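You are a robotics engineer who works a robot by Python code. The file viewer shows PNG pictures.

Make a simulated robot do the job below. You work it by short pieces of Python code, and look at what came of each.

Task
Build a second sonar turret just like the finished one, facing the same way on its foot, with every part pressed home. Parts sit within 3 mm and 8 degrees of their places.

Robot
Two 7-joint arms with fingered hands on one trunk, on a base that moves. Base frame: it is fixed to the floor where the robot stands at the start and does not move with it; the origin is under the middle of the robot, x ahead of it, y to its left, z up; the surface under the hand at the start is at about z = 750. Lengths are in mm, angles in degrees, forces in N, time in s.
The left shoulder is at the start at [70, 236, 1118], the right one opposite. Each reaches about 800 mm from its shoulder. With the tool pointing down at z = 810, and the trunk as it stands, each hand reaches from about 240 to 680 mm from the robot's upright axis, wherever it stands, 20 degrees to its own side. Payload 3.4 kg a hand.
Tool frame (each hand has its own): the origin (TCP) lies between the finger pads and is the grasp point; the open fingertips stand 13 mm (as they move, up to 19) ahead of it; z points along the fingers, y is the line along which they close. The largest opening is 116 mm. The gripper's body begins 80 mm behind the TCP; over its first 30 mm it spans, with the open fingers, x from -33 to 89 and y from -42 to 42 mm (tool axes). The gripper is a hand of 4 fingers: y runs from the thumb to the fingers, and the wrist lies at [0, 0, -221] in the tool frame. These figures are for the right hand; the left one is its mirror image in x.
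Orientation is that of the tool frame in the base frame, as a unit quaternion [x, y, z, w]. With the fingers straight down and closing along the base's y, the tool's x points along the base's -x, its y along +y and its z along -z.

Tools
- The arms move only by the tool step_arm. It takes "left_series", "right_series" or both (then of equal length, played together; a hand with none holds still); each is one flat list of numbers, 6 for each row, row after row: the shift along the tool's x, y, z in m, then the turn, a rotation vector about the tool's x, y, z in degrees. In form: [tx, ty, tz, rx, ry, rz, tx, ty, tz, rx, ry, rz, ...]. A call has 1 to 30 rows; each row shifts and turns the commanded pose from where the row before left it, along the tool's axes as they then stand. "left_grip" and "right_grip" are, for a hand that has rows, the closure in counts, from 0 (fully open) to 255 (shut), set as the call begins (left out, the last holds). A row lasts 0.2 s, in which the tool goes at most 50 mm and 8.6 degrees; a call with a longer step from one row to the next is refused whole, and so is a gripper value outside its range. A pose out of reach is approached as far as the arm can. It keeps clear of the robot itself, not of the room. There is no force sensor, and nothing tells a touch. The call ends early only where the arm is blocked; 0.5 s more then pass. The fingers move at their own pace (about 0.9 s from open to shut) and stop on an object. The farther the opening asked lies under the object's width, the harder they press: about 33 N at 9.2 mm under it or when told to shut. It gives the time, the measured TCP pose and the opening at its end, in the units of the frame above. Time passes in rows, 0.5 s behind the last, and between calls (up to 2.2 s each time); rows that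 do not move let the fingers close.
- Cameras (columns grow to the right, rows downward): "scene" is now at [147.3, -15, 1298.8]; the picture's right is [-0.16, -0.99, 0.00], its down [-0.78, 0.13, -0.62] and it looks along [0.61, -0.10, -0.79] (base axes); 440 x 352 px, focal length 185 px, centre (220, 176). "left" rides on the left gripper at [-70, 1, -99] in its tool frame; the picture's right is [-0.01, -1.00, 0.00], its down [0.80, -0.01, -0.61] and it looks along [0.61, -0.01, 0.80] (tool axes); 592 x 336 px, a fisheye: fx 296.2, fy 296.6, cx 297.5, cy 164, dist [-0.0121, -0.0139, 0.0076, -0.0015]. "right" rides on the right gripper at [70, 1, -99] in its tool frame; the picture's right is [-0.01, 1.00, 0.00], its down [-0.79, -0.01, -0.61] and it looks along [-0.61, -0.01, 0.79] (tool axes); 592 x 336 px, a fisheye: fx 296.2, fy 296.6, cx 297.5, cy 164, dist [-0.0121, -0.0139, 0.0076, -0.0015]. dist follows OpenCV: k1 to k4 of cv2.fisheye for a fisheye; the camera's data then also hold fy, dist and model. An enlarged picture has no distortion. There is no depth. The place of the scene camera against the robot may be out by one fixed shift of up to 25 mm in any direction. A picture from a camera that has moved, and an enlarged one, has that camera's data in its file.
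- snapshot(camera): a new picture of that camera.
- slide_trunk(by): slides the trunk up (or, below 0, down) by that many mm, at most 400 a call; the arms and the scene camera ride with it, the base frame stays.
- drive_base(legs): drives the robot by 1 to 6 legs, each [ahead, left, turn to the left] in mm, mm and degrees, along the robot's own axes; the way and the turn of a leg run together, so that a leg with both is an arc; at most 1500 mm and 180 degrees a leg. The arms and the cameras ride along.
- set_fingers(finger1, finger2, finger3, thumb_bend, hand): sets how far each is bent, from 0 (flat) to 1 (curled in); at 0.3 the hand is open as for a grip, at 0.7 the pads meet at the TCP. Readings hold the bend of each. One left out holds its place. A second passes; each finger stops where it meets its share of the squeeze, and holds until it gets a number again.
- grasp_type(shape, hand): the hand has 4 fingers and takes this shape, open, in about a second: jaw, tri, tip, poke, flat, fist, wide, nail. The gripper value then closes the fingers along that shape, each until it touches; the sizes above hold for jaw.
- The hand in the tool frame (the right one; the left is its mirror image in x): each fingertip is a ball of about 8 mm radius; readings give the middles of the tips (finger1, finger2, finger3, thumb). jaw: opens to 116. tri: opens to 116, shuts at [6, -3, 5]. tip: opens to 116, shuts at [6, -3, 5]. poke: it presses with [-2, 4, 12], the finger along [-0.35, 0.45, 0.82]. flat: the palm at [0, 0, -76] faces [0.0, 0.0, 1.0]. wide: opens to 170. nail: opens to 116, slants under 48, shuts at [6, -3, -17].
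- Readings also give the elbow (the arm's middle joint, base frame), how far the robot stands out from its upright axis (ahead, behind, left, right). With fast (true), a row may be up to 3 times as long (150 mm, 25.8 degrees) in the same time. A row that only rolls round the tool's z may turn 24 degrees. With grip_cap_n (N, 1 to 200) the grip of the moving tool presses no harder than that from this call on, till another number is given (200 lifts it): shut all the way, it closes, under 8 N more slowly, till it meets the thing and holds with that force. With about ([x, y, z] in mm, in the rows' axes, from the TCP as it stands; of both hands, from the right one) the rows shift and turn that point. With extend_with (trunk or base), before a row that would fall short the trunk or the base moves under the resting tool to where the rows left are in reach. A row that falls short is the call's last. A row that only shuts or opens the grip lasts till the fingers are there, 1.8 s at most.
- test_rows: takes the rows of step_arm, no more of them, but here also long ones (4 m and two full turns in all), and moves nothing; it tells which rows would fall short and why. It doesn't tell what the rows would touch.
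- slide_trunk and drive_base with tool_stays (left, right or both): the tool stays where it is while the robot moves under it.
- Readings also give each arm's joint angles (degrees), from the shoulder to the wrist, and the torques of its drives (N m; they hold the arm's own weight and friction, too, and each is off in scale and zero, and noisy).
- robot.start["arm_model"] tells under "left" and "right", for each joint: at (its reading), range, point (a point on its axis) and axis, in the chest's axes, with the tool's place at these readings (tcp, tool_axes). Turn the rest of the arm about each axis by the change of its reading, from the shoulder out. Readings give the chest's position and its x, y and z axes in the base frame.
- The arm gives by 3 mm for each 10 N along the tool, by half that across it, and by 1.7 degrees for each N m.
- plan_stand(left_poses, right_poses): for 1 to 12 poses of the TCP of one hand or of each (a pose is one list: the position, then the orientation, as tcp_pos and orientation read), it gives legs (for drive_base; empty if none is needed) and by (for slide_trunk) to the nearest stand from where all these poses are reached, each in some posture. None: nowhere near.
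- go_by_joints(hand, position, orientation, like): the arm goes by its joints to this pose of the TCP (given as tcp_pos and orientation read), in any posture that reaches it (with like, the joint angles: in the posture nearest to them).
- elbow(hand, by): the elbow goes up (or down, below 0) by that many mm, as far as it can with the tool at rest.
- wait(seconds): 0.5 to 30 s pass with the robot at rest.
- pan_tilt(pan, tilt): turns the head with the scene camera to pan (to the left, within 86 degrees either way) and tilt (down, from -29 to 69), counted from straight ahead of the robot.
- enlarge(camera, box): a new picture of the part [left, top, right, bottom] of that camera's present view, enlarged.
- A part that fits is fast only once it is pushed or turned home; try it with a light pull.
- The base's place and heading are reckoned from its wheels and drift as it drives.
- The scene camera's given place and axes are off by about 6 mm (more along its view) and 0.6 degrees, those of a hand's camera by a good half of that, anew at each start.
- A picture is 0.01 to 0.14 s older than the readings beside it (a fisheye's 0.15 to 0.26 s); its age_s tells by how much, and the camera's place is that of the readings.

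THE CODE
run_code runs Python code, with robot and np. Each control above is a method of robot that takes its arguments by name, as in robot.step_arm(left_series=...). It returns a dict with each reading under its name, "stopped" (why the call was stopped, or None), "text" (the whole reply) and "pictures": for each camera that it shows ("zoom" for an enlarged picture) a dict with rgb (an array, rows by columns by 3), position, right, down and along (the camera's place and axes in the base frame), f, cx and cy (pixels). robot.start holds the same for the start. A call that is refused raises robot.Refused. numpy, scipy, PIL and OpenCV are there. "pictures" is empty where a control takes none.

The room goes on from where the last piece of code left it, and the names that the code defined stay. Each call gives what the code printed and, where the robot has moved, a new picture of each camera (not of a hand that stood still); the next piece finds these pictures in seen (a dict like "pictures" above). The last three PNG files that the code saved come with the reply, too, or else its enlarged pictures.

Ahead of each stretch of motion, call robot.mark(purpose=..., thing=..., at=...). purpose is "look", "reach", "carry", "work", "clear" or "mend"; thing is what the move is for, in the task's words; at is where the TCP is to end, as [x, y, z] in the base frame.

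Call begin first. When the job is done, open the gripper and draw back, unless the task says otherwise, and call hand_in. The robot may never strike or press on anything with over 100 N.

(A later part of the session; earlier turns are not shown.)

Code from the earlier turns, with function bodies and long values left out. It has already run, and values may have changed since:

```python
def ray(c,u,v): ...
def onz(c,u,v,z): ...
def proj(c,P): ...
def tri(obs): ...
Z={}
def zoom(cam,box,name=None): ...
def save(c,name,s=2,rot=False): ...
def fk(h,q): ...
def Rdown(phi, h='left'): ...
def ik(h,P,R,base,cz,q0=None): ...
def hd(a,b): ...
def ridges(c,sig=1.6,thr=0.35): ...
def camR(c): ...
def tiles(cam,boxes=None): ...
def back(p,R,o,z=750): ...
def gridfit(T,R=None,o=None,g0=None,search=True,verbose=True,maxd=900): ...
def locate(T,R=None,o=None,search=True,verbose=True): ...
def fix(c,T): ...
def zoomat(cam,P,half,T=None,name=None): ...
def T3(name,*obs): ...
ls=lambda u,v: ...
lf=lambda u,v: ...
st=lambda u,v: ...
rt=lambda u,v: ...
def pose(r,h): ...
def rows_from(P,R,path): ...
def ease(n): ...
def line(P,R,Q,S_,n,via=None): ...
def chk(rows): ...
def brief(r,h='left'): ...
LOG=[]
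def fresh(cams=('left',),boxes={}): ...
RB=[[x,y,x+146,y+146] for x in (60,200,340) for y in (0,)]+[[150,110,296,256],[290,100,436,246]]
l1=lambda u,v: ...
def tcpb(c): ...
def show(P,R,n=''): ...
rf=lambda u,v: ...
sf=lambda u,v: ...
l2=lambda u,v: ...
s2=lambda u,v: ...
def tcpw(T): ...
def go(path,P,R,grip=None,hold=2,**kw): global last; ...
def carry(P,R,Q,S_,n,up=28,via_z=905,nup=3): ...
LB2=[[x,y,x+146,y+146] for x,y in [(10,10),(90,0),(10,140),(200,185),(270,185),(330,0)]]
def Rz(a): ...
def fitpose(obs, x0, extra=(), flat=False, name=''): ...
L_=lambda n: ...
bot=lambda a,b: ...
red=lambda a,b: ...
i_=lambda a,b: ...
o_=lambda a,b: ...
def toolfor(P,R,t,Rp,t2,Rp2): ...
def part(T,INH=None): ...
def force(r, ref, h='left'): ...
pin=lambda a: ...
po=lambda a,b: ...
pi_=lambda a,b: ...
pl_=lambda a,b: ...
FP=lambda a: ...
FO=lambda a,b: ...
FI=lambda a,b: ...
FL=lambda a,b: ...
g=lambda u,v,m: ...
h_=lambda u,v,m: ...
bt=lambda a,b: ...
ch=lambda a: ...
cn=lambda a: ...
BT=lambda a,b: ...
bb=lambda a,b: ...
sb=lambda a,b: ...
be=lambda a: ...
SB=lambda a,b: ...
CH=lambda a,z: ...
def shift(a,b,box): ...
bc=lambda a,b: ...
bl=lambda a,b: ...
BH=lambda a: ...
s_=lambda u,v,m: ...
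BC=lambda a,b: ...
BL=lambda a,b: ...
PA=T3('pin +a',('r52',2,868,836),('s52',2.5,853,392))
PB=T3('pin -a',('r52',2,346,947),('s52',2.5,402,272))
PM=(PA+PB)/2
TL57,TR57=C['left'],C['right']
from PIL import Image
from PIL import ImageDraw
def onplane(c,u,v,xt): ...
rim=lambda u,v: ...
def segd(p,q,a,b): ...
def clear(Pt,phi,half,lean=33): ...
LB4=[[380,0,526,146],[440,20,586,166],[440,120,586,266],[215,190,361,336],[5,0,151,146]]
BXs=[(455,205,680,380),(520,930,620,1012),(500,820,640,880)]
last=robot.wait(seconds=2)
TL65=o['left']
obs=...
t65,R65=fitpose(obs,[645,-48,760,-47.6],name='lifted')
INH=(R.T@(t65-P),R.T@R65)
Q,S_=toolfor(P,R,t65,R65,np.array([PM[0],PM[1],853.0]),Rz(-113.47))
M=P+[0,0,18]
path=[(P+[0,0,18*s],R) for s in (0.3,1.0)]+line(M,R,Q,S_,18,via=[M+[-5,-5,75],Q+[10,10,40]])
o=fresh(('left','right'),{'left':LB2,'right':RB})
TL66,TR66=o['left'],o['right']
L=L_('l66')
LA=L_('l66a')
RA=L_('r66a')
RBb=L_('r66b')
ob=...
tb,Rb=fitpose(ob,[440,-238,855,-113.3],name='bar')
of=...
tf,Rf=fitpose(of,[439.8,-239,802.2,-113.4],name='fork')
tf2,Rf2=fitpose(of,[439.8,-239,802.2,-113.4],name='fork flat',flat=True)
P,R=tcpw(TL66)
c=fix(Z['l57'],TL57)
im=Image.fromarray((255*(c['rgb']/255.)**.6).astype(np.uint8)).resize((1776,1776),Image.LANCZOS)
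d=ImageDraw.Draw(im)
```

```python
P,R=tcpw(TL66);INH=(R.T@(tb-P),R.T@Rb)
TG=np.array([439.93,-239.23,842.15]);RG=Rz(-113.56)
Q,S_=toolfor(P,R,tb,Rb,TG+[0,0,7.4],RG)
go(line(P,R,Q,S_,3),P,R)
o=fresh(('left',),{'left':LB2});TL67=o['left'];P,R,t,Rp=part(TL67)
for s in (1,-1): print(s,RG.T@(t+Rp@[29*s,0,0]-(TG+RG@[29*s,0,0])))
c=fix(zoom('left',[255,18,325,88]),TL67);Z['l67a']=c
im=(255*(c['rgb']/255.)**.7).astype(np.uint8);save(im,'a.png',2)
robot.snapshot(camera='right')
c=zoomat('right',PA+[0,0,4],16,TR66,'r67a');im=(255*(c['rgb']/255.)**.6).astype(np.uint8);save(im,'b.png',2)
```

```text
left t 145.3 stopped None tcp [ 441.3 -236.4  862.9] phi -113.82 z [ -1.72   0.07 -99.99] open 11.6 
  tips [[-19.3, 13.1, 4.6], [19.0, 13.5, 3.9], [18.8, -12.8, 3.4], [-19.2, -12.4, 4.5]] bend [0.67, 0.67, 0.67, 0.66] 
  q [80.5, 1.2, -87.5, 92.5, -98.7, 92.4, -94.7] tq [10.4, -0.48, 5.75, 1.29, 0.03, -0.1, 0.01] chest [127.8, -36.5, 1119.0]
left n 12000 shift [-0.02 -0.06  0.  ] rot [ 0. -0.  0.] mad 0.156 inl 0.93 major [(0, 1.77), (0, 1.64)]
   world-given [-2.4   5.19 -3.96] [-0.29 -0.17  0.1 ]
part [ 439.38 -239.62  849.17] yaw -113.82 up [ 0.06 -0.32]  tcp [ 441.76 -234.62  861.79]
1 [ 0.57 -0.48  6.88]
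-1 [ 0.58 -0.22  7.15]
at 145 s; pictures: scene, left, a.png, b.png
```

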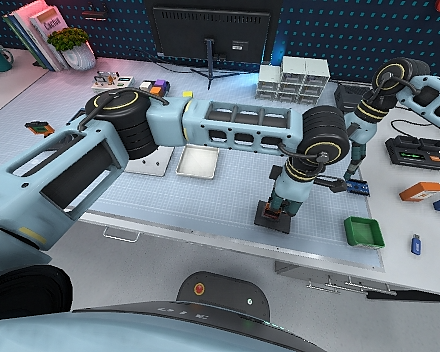

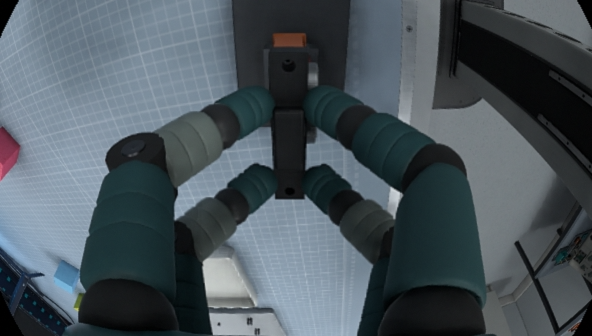

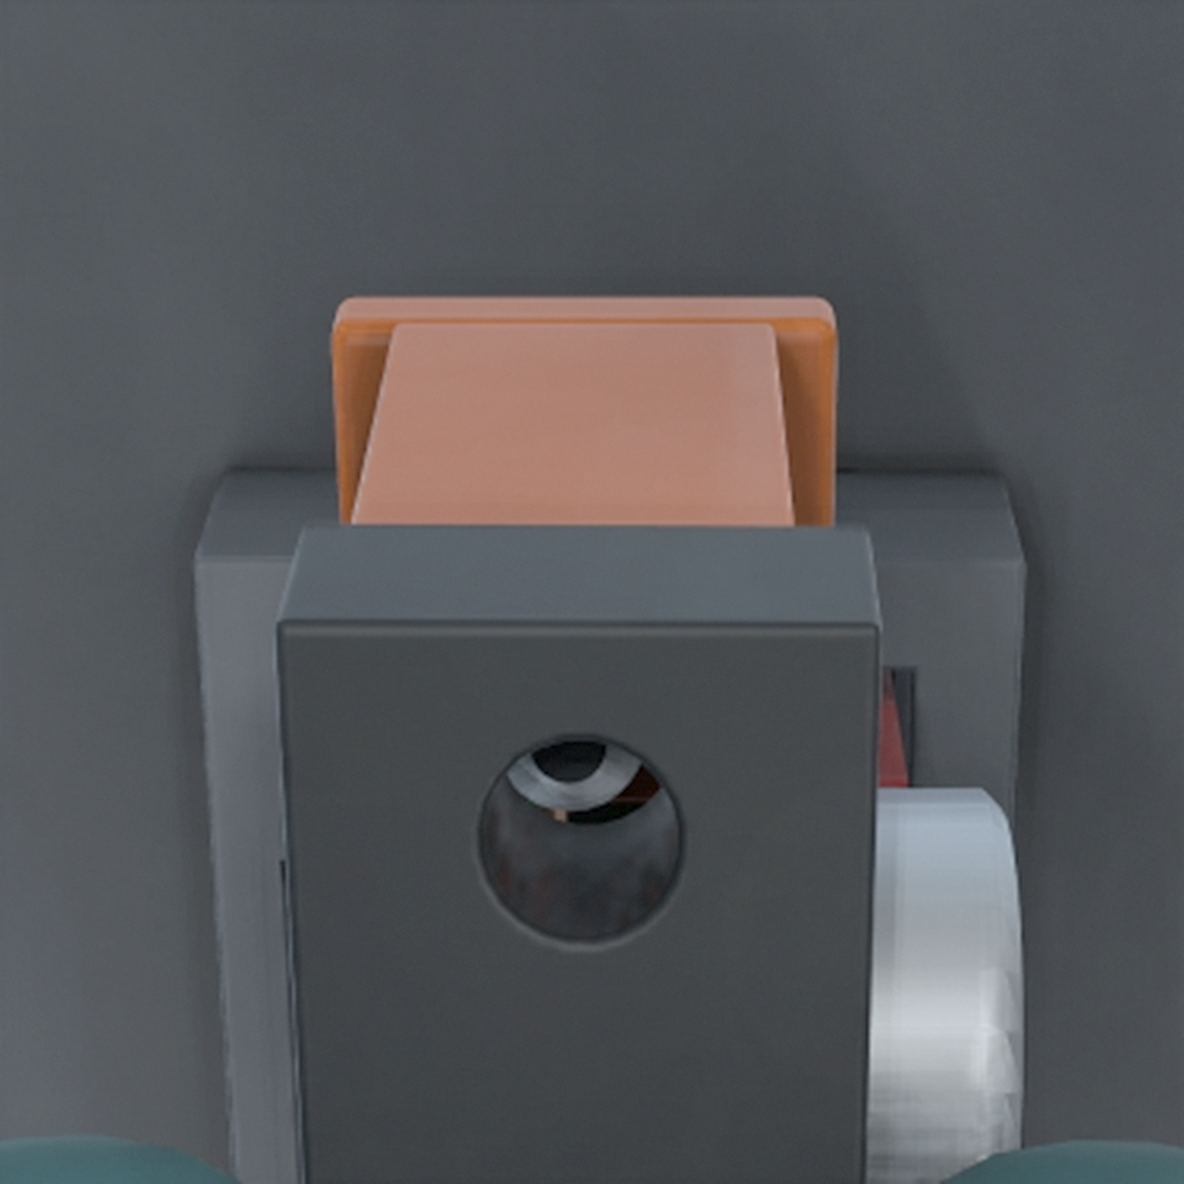

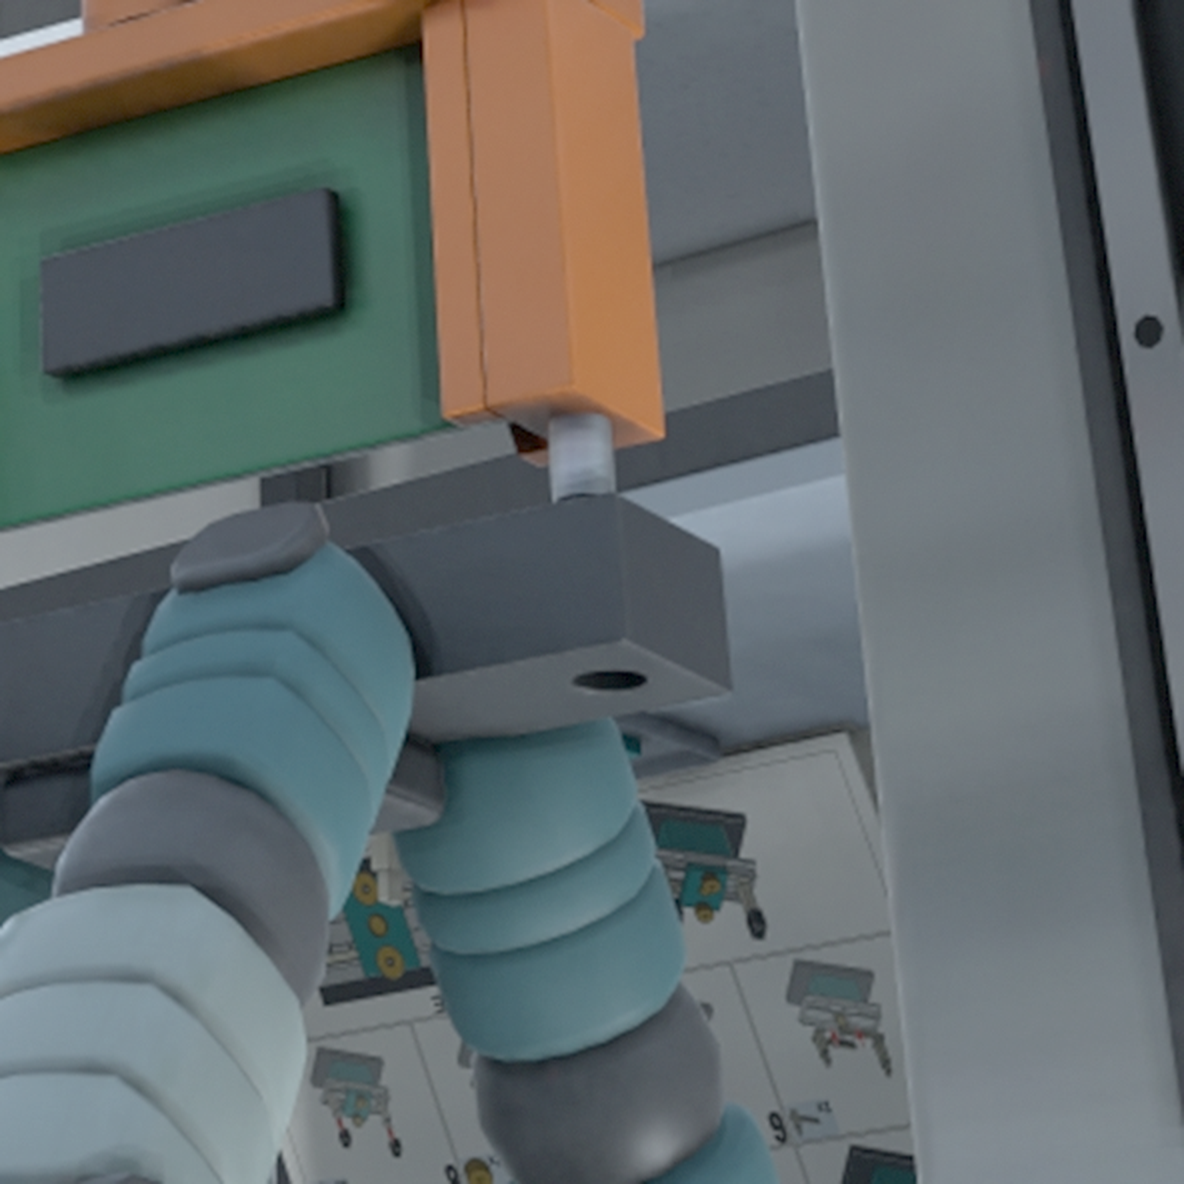

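```python
ref67=last
Q,S_=toolfor(P,R,t,Rp,TG+[0,0,6.2],RG)
Q=Q+RG@[-0.15,0.1,0]
path=[(Q,S_)]+[(Q+[0,0,-d],S_) for d in (1.2,2.8,4.6,6.2)]
go(path,P,R);force(last,ref67)
o=fresh(('left',),{'left':LB2});TL68=o['left'];P,R,t,Rp=part(TL68)
for s in (1,-1): print(s,RG.T@(t+Rp@[29*s,0,0]-(TG+RG@[29*s,0,0])))
c=fix(zoom('left',[190,20,400,230]),TL68);Z['l68']=c
im=(255*(c['rgb']/255.)**.7).astype(np.uint8);save(im,'a.png',2)
robot.snapshot(camera='right')
c=zoomat('right',[440,-239,845],48,TR66,'r68');im=(255*(c['rgb']/255.)**.6).astype(np.uint8);save(im,'b.png',2)
```

```text
left t 146.8 stopped None tcp [ 440.9 -236.   855.8] phi -113.92 z [ -1.9   -0.76 -99.98] open 11.6 
  tips [[-19.3, 13.1, 4.6], [19.0, 13.5, 3.9], [18.8, -12.8, 3.4], [-19.2, -12.4, 4.5]] bend [0.67, 0.67, 0.67, 0.66] 
  q [79.8, 1.6, -88.0, 92.8, -99.5, 91.4, -94.8] tq [10.59, -0.33, 5.89, 1.08, 0.06, -0.16, -0.03] chest [127.8, -36.4, 1119.0]
force on tool ~ [-0.45  0.23 -0.21]
left n 12000 shift [-0.    0.01  0.  ] rot [-0.  0. -0.] mad 0.153 inl 0.93 major [(0, 1.77), (0, 1.59)]
   world-given [-1.66  5.29 -5.65] [-0.35 -0.11  0.01]
part [ 439.54 -239.75  842.61] yaw -113.82 up [0.16 0.12]  tcp [ 441.94 -234.66  855.19]
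1 [ 0.63 -0.28  0.55]
-1 [ 0.63 -0.02  0.38]
at 147 s; pictures: scene, left, a.png, b.png
```

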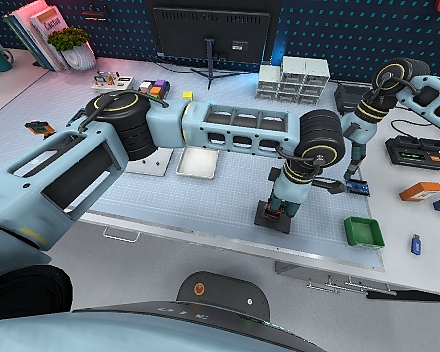

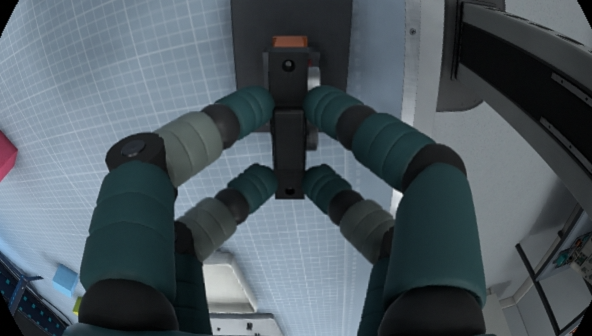

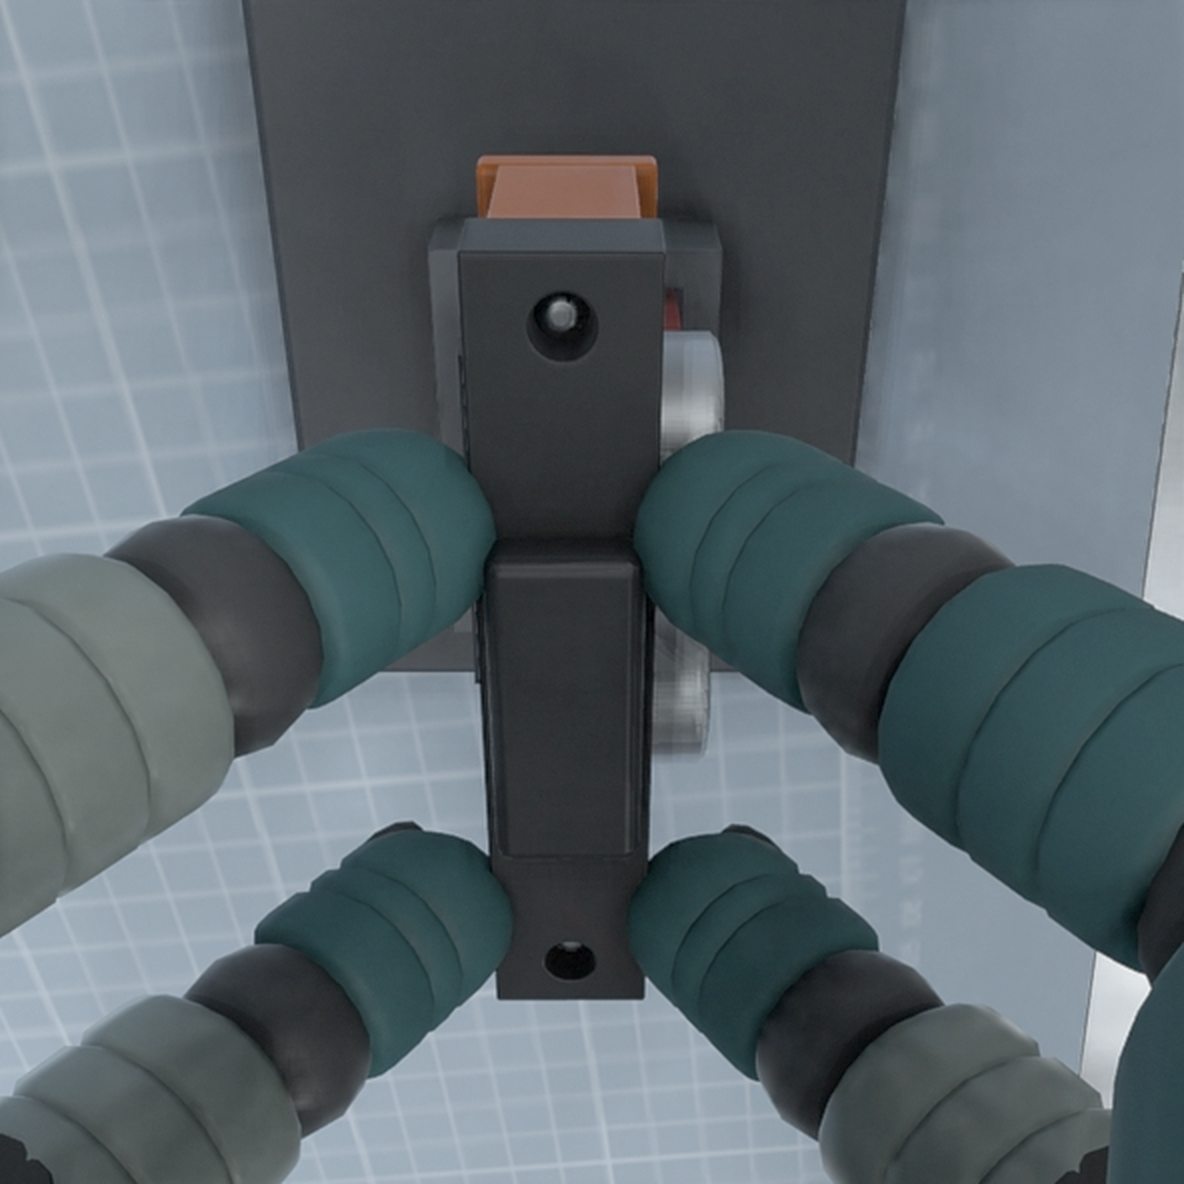

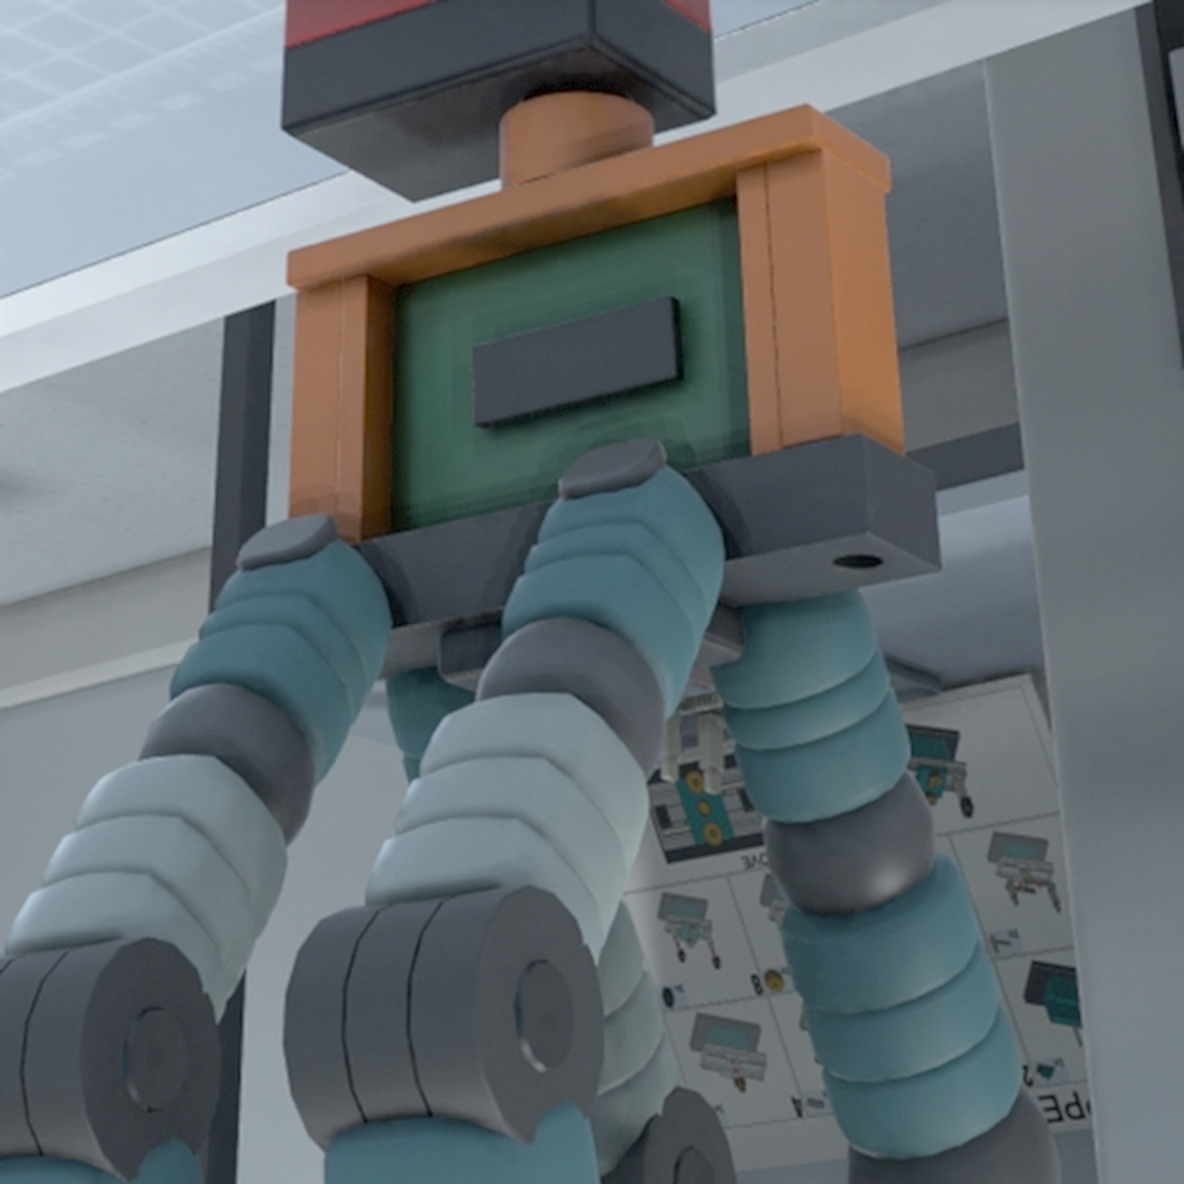

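```python
for T in LOG:
    if T['cam']=='left' and 'Rw' in T:
        r=T['read'];Pp,Rr=tcpw(T)
        if np.linalg.norm(Pp[:2]-[442,-230])<35:
            print(r['time'],Pp,np.array(r['left_tcp_pos']),r['left_opening'],np.round(r['left_joint torques'][:4],1),'tilt',np.degrees(Rr[:2,2]).round(2))
```

```text
25.0 [ 441.61 -230.52  823.3 ] [ 442.1 -231.   824.1] 19.4 [11.2 -0.3  6.1  1.8] tilt [0.13 0.19]
26.3 [ 444.07 -229.27  810.31] [ 444.5 -230.6  810.3] 19.8 [10.8 -0.8  6.1  1.7] tilt [ 1.22 -0.14]
27.2 [ 443.76 -230.12  807.5 ] [ 442.8 -233.   808.1] 19.8 [10.6 -0.6  5.7  1.8] tilt [ 1.26 -0.16]
28.9 [ 442.87 -229.57  795.47] [ 442.1 -232.6  795.8] 19.7 [11.  -1.   5.7  1.2] tilt [ 1.25 -0.12]
30.2 [ 442.9  -230.09  793.24] [ 442.6 -232.3  794.5] 20.1 [5.  0.7 0.  0.8] tilt [ 1.29 -0.36]
32.0 [ 442.7  -230.14  793.59] [ 442.4 -232.3  795. ] 20.7 [11.2 -1.   6.6  2. ] tilt [ 1.19 -0.1 ]
32.7 [ 442.72 -230.07  793.76] [ 442.3 -232.1  794.6] 20.7 [13.7 -2.2  7.9  2.4] tilt [ 1.18 -0.1 ]
35.0 [ 442.62 -229.29  817.31] [ 442.1 -231.5  817.9] 37.8 [11.2 -1.   5.9  1.3] tilt [ 1.29 -0.22]
50.9 [ 437.83 -239.68  835.  ] [ 438.8 -241.   835.7] 12.7 [10.6 -0.9  6.2  1.2] tilt [ 0.37 -0.18]
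52.0 [ 439.02 -238.82  825.71] [ 437.2 -241.7  826.1] 12.7 [10.9 -0.5  5.8  1.4] tilt [ 0.31 -0.62]
53.3 [ 439.04 -239.05  817.41] [ 437.6 -240.8  818.1] 12.5 [10.4 -0.7  5.3  1.3] tilt [ 0.25 -0.57]
54.6 [ 438.84 -239.18  814.37] [ 438.1 -240.2  816.1] 13.1 [ 4.9  0.5 -0.4  0.6] tilt [ 0.42 -0.79]
55.7 [ 438.64 -239.3   816.46] [ 438.3 -239.9  817.1] 13.1 [11.4 -0.7  6.7  1.9] tilt [ 0.41 -0.73]
56.4 [ 439.11 -239.38  818.85] [ 439.3 -240.9  820.3] 13.1 [11.4 -1.3  6.4  1.8] tilt [ 0.39 -0.78]
57.9 [ 438.89 -239.07  814.34] [ 438.5 -240.7  814.6] 13.5 [ 6.4  1.   0.3 -0.7] tilt [ 0.43 -0.93]
59.2 [ 439.46 -238.92  817.59] [ 439.2 -241.3  820. ] 13.3 [11.5 -1.7  5.8  1.6] tilt [ 0.38 -0.77]
61.7 [ 438.52 -239.02  814.07] [ 437.3 -241.7  814. ] 13.6 [ 4.5  0.4 -1.   0.4] tilt [ 0.55 -0.99]
63.9 [ 439.36 -239.59  817.42] [ 438.  -240.9  817.5] 13.6 [11.  -0.9  6.   1.5] tilt [ 0.38 -0.76]
67.3 [ 442.67 -231.01  796.05] [ 441.6 -231.6  797.1] 38.1 [10.4 -0.8  5.1  1.9] tilt [ 0.37 -0.  ]
69.7 [ 444.04 -229.04  794.16] [ 443.8 -231.2  795.8] 19.8 [11.1 -1.4  6.2  1.6] tilt [ 0.32 -0.04]
71.0 [ 443.86 -229.4   792.98] [ 443.1 -231.2  792.9] 20.4 [ 4.1 -0.4 -0.7  0.1] tilt [ 0.53 -0.32]
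72.3 [ 443.96 -229.44  793.81] [ 444.1 -232.2  793.7] 20.0 [12.6 -1.3  7.4  2.2] tilt [ 0.38 -0.04]
92.0 [ 444.99 -211.14  874.77] [ 444.5 -212.5  874.7] 7.2 [10.4  0.   6.1  1. ] tilt [ 0.44 -0.17]
93.5 [ 446.09 -209.29  860.1 ] [ 445.6 -212.3  860.2] 7.5 [11.  -1.1  5.9  1.1] tilt [ 0.3 -1. ]
94.4 [ 445.37 -210.91  859.44] [ 444.7 -212.4  859.7] 7.6 [10.3 -0.4  6.1  1.3] tilt [ 0.3  -0.99]
95.5 [ 444.58 -210.46  856.56] [ 443.6 -212.9  856.4] 7.6 [10.6 -0.7  5.8  1.4] tilt [ 0.2  -1.45]
97.3 [ 444.76 -211.93  842.42] [ 443.8 -214.7  844.6] 7.5 [11.3  0.2  6.1  1.3] tilt [ 0.21 -1.43]
99.2 [ 446.23 -209.77  836.67] [ 445.3 -211.8  837.7] 7.5 [11.1 -0.2  5.7  1.4] tilt [ 1.59 -1.02]
101.2 [ 444.85 -210.29  829.98] [ 444.2 -212.6  830.8] 7.6 [ 8.2 -0.8  2.3  1.1] tilt [ 1.5  -1.47]
104.5 [ 444.72 -209.09  833.24] [ 444.  -211.4  834.3] 7.4 [11.  -0.3  6.1  1.5] tilt [ 2.03 -0.93]
106.1 [ 445.11 -210.01  828.98] [ 444.5 -211.7  829.3] 9.2 [ 5.3  2.5 -1.2 -0.7] tilt [ 1.92 -1.71]
107.6 [ 445.4  -210.73  831.14] [ 444.  -213.5  831.8] 9.0 [10.9 -1.2  6.2  0.9] tilt [ 2.   -0.98]
108.3 [ 445.34 -210.77  831.55] [ 443.8 -213.6  832.3] 9.0 [10.9 -1.3  5.8  1.5] tilt [ 2.03 -0.93]
109.0 [ 445.08 -210.81  832.71] [ 445.1 -213.   834.1] 9.0 [10.8 -1.2  6.3  1.5] tilt [ 2.04 -0.93]
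112.3 [ 445.38 -210.31  829.1 ] [ 445.  -212.3  830. ] 35.6 [10.6 -0.5  6.2  1.5] tilt [ 2.02 -0.93]
129.6 [ 439.23 -238.79  870.61] [ 438.9 -240.6  871.9] 0.0 [10.5  0.4  5.9  1.3] tilt [-0.85  0.52]
144.2 [ 442.22 -232.27  867.18] [ 441.2 -234.7  867. ] 11.6 [10.6  0.2  6.5  1.5] tilt [-0.16  0.03]
145.3 [ 441.76 -234.62  861.79] [ 441.3 -236.4  862.9] 11.6 [10.4 -0.5  5.8  1.3] tilt [-0.75  0.1 ]
146.8 [ 441.94 -234.66  855.19] [ 440.9 -236.   855.8] 11.6 [10.6 -0.3  5.9  1.1] tilt [-0.84 -0.33]
at 147 s; pictures: none, as the robot has not moved
```

```python
robot.mark(purpose='work',thing='top bar, press it home',at=[440,-238,850])
tb=t.copy();tb[2]=842.15
Rg=Rdown(-113.7)
Q=tb+RG@[-2.0,0,9.5]
go([(P,R)]+line(P,R,Q,Rg,3),P,R,grip=204,hold=1)
o=fresh(('left',),{'left':LB2});TL69=o['left'];P,R=tcpw(TL69);show(P,R);print(RG.T@(P-tb))
c=fix(zoom('left',[190,20,400,230]),TL69);Z['l69']=c
im=(255*(c['rgb']/255.)**.7).astype(np.uint8);save(im,'a.png',2)
robot.snapshot(camera='right')
c=zoomat('right',[440,-239,815],70,TR66,'r69');im=(255*(c['rgb']/255.)**.6).astype(np.uint8);save(im,'b.png',2)
```

```text
left t 148.7 stopped None tcp [ 440.  -240.6  852.4] phi -113.51 z [  -0.39   -0.5  -100.  ] open 22.7 
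  tips [[-18.9, 18.8, 4.9], [19.2, 18.6, 5.5], [18.9, -20.0, 5.8], [-18.8, -18.9, 4.3]] bend [0.62, 0.62, 0.62, 0.62] 
  q [79.7, 0.7, -88.7, 92.4, -100.3, 91.1, -93.8] tq [10.64, -1.14, 6.01, 1.48, 0.04, -0.13, 0.02] chest [127.8, -36.5, 1119.0]
left n 12000 shift [ 0.    0.03 -0.01] rot [-0. -0.  0.] mad 0.158 inl 0.92 major [(0, 1.76), (0, 1.6)]
   world-given [-1.5   4.85 -5.14] [-0.31 -0.02 -0.38]
 [ 441.16 -237.66  851.59] phi -113.63 tilt xy (deg) [-0.18 -0.27]
[-2.56  0.65  9.44]
at 149 s; pictures: scene, left, a.png, b.png
```

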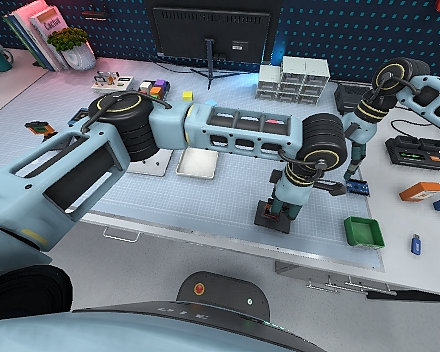

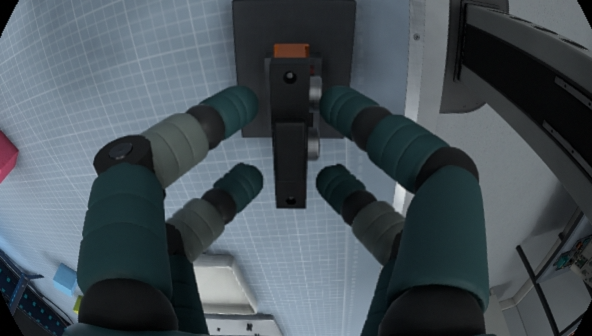

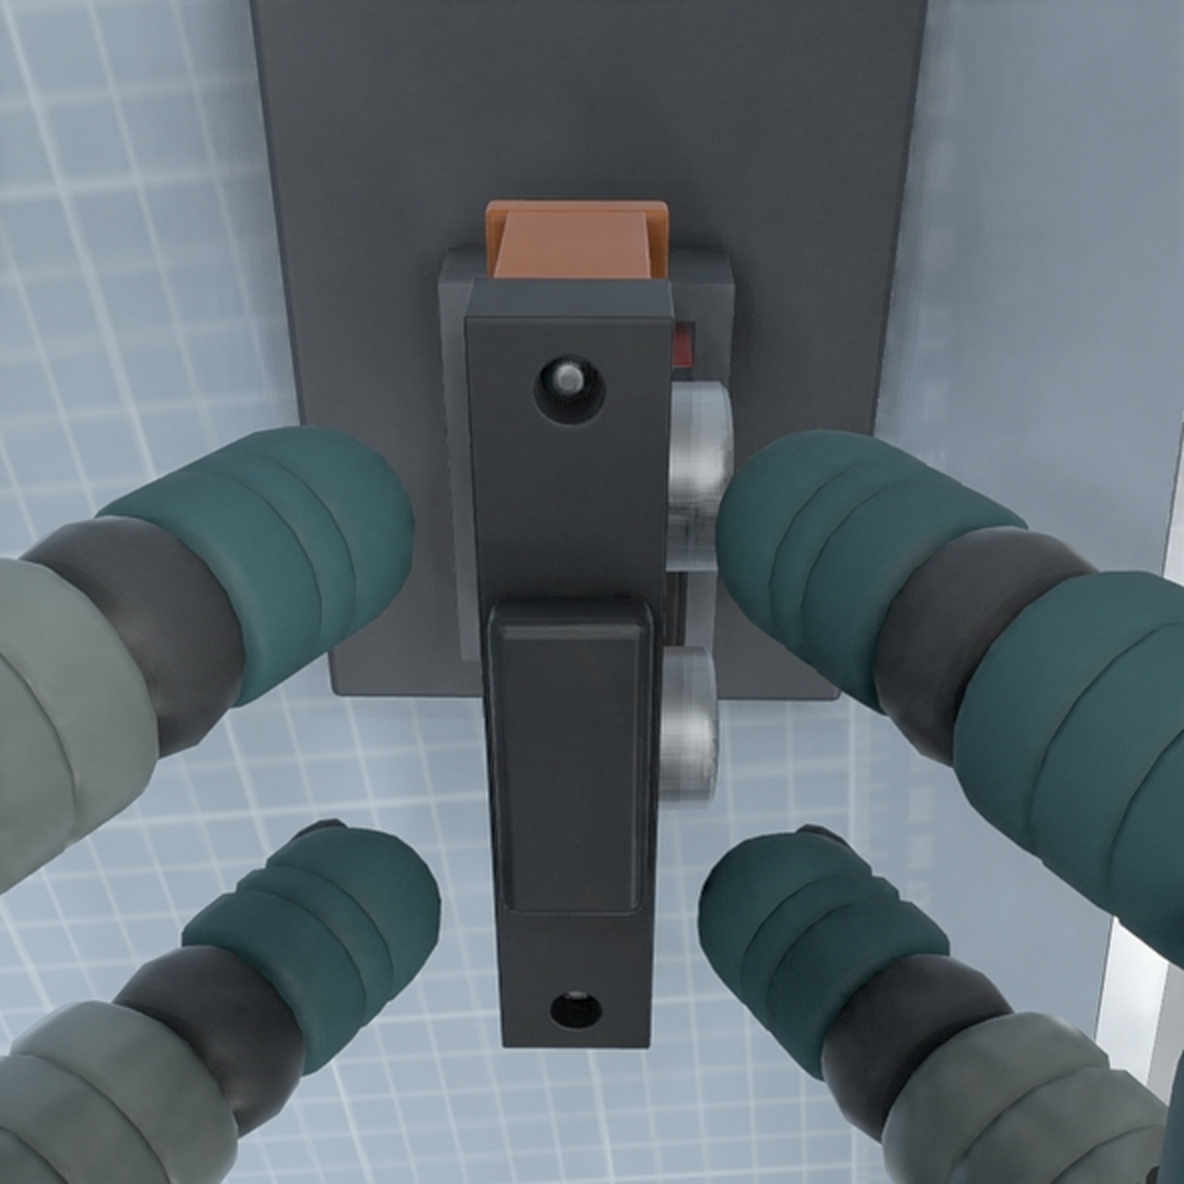

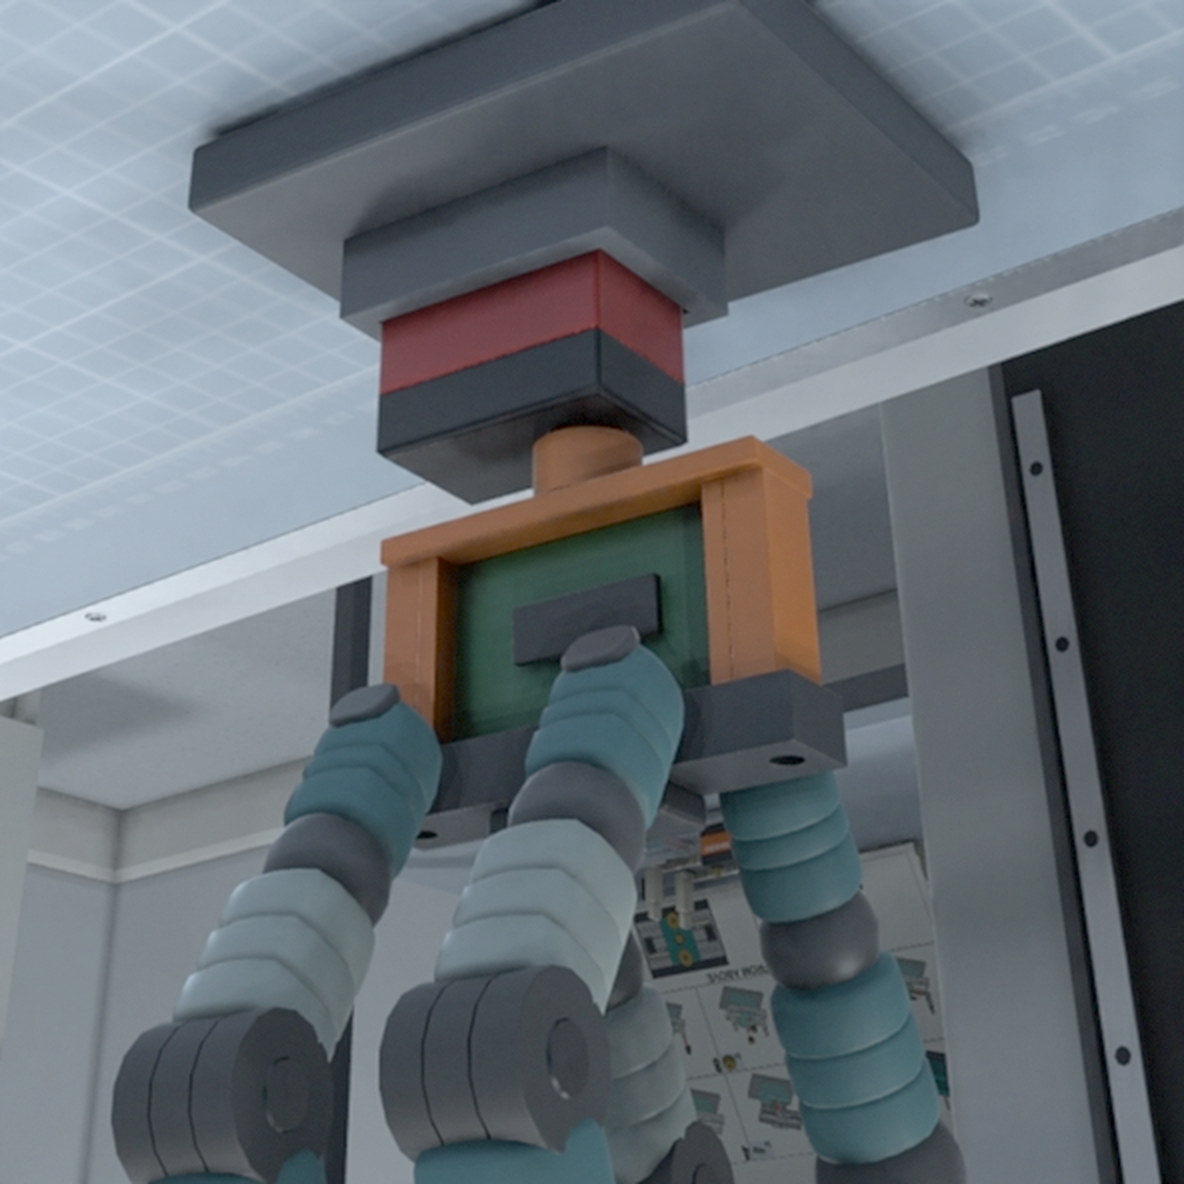

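```python
ref69=last
L=L_('l69')
tb69,Rb69=fitpose([L(569,388,BH(1)),L(576,1010,BH(-1)),L(465,317,BC(1,1)),L(674,318,BC(1,-1)),L(502,1046,BC(-1,1)),L(650,1048,BC(-1,-1)),L(473,280,BL(1,1)),L(669,281,BL(1,-1))],[440,-239,842,-113.5],flat=True,name='bar')
print(RG.T@(P-tb69))
P0=P+RG@[0,-0.35,0]
path=[(P0,R)]*4+[(P0+np.array([0.05*d,0.05*d,-d]),R) for d in (1.5,3.5,5.5,7.5,9.0)]
go(path,P,R,grip=255,hold=3,grip_cap_n=25);force(last,ref69)
o=fresh(('left',),{'left':LB2});TL70=o['left'];P,R=tcpw(TL70);show(P,R);print(RG.T@(P-tb69))
c=fix(zoom('left',[190,20,400,230]),TL70);Z['l70']=c
im=(255*(c['rgb']/255.)**.7).astype(np.uint8);save(im,'a.png',2)
robot.snapshot(camera='right')
c=zoomat('right',[440,-239,815],70,TR66,'r70');im=(255*(c['rgb']/255.)**.6).astype(np.uint8);save(im,'b.png',2)
RBX=dict(foot=(560,130,740,240),servo=(560,290,700,400),fork=(700,420,830,520),chip=(600,550,680,620),bar=(760,660,860,780))
def shifts(a_,b_): print({k:(shift(a_,b_,v)*10.6/7.4).round(2) for k,v in RBX.items()})
shifts('r69','r70')
```

```text
bar pos [ 439.58 -239.61  842.31] yaw -113.49 up xy(deg) [0. 0.] extra [] 
   err [0.12 0.04 0.05 0.04 0.09 0.05 0.08 0.05]
[-2.42  0.66  9.29]
left t 151.7 stopped None tcp [ 440.6 -240.   849.7] phi -113.51 z [ -0.23  -1.11 -99.99] open 12.2 
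  tips [[-18.6, 10.8, 3.7], [18.7, 11.6, 3.9], [18.5, -10.9, 4.0], [-19.0, -12.3, 2.8]] bend [0.68, 0.68, 0.68, 0.66] 
  q [79.5, 0.8, -89.0, 92.0, -100.6, 90.6, -94.2] tq [5.43, 0.57, -0.35, 0.18, 0.05, 0.18, -0.09] chest [126.3, -36.2, 1119.4]
force on tool ~ [-0.92 -1.15 18.37]
left n 12000 shift [-0.01 -0.02  0.02] rot [-0.  0. -0.] mad 0.158 inl 0.92 major [(0, 1.75), (0, 1.62)]
   world-given [-2.3   3.72 -6.91] [-0.4  -0.15 -0.01]
 [ 440.84 -237.91  849.02] phi -113.44 tilt xy (deg) [ 0.11 -0.52]
[-2.06  0.47  6.71]
{'foot': array([-0.36, -0.4 ]), 'servo': array([-0.3 , -0.38]), 'fork': array([-0.3 , -0.38]), 'chip': array([-0.32, -0.44]), 'bar': array([-0.56, -0.06])}
at 152 s; pictures: scene, left, a.png, b.png
```

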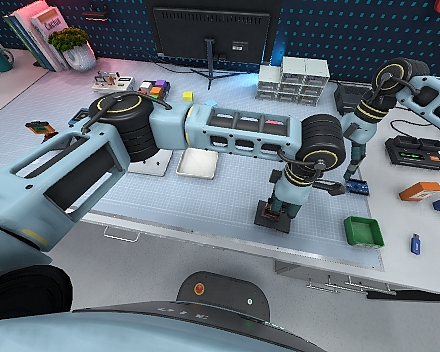

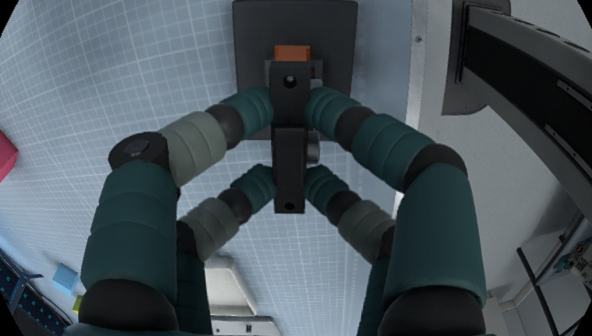

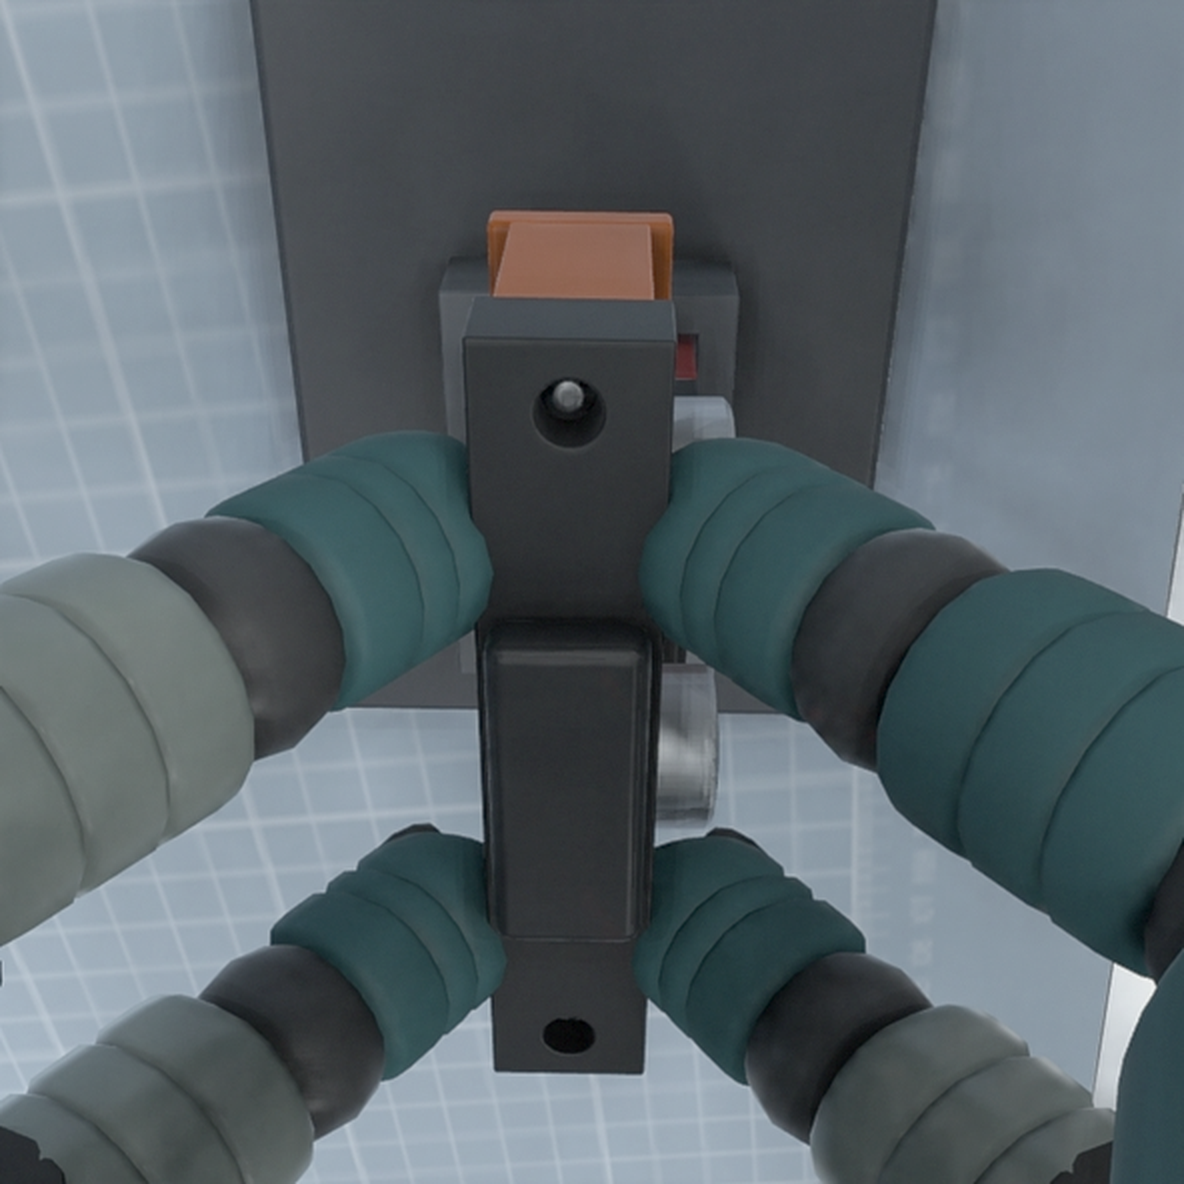

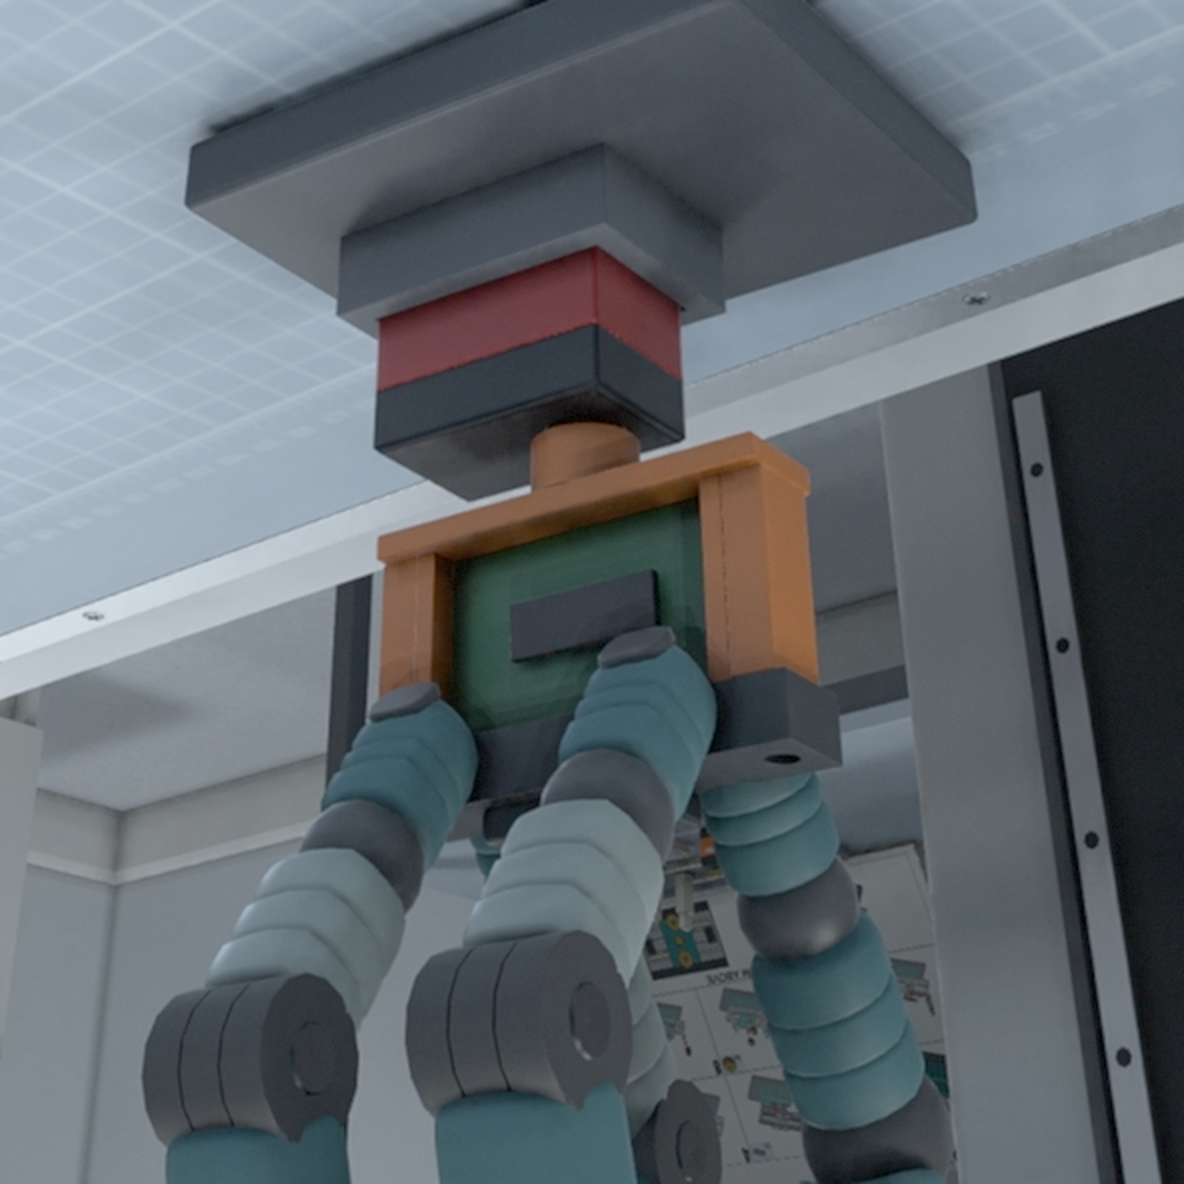

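```python
path=[(P0+np.array([0.05*d,0.05*d,-d]),R) for d in (9.0,10.0,11.0,11.0,11.0,8,4,1,-1,-2.0)]
go(path[1:],path[0][0],R,hold=3);force(last,ref69)
o=fresh(('left',),{'left':LB2});TL71=o['left'];P,R=tcpw(TL71);show(P,R);print(RG.T@(P-tb69))
c=fix(zoom('left',[190,20,400,230]),TL71);Z['l71']=c
im=(255*(c['rgb']/255.)**.7).astype(np.uint8);save(im,'a.png',2)
robot.snapshot(camera='right')
c=zoomat('right',[440,-239,815],70,TR66,'r71');im=(255*(c['rgb']/255.)**.6).astype(np.uint8);save(im,'b.png',2)
shifts('r69','r71')
```

```text
left t 154.2 stopped None tcp [ 439.1 -241.   853.6] phi -113.41 z [  -0.45   -0.77 -100.  ] open 12.2 
  tips [[-18.6, 10.8, 3.7], [18.7, 11.6, 3.9], [18.5, -10.9, 4.0], [-19.0, -12.3, 2.8]] bend [0.68, 0.68, 0.68, 0.66] 
  q [80.0, 0.5, -88.6, 92.0, -100.0, 91.2, -93.9] tq [11.24, -0.68, 6.57, 0.94, 0.05, -0.15, -0.03] chest [128.5, -37.5, 1119.6]
force on tool ~ [-1.28  0.32 -1.16]
left n 12000 shift [ 0.    0.02 -0.01] rot [ 0. -0. -0.] mad 0.159 inl 0.93 major [(0, 1.76), (0, 1.66)]
   world-given [-2.11  4.73 -7.05] [-0.42 -0.12 -0.01]
 [ 440.73 -238.78  852.75] phi -113.40 tilt xy (deg) [-0.04 -0.28]
[-1.22  0.72 10.44]
{'foot': array([ 0.09, -0.23]), 'servo': array([ 0.89, -0.36]), 'fork': array([0.98, 0.99]), 'chip': array([1.01, 2.2 ]), 'bar': array([0.73, 2.43])}
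at 154 s; pictures: scene, left, a.png, b.png
```

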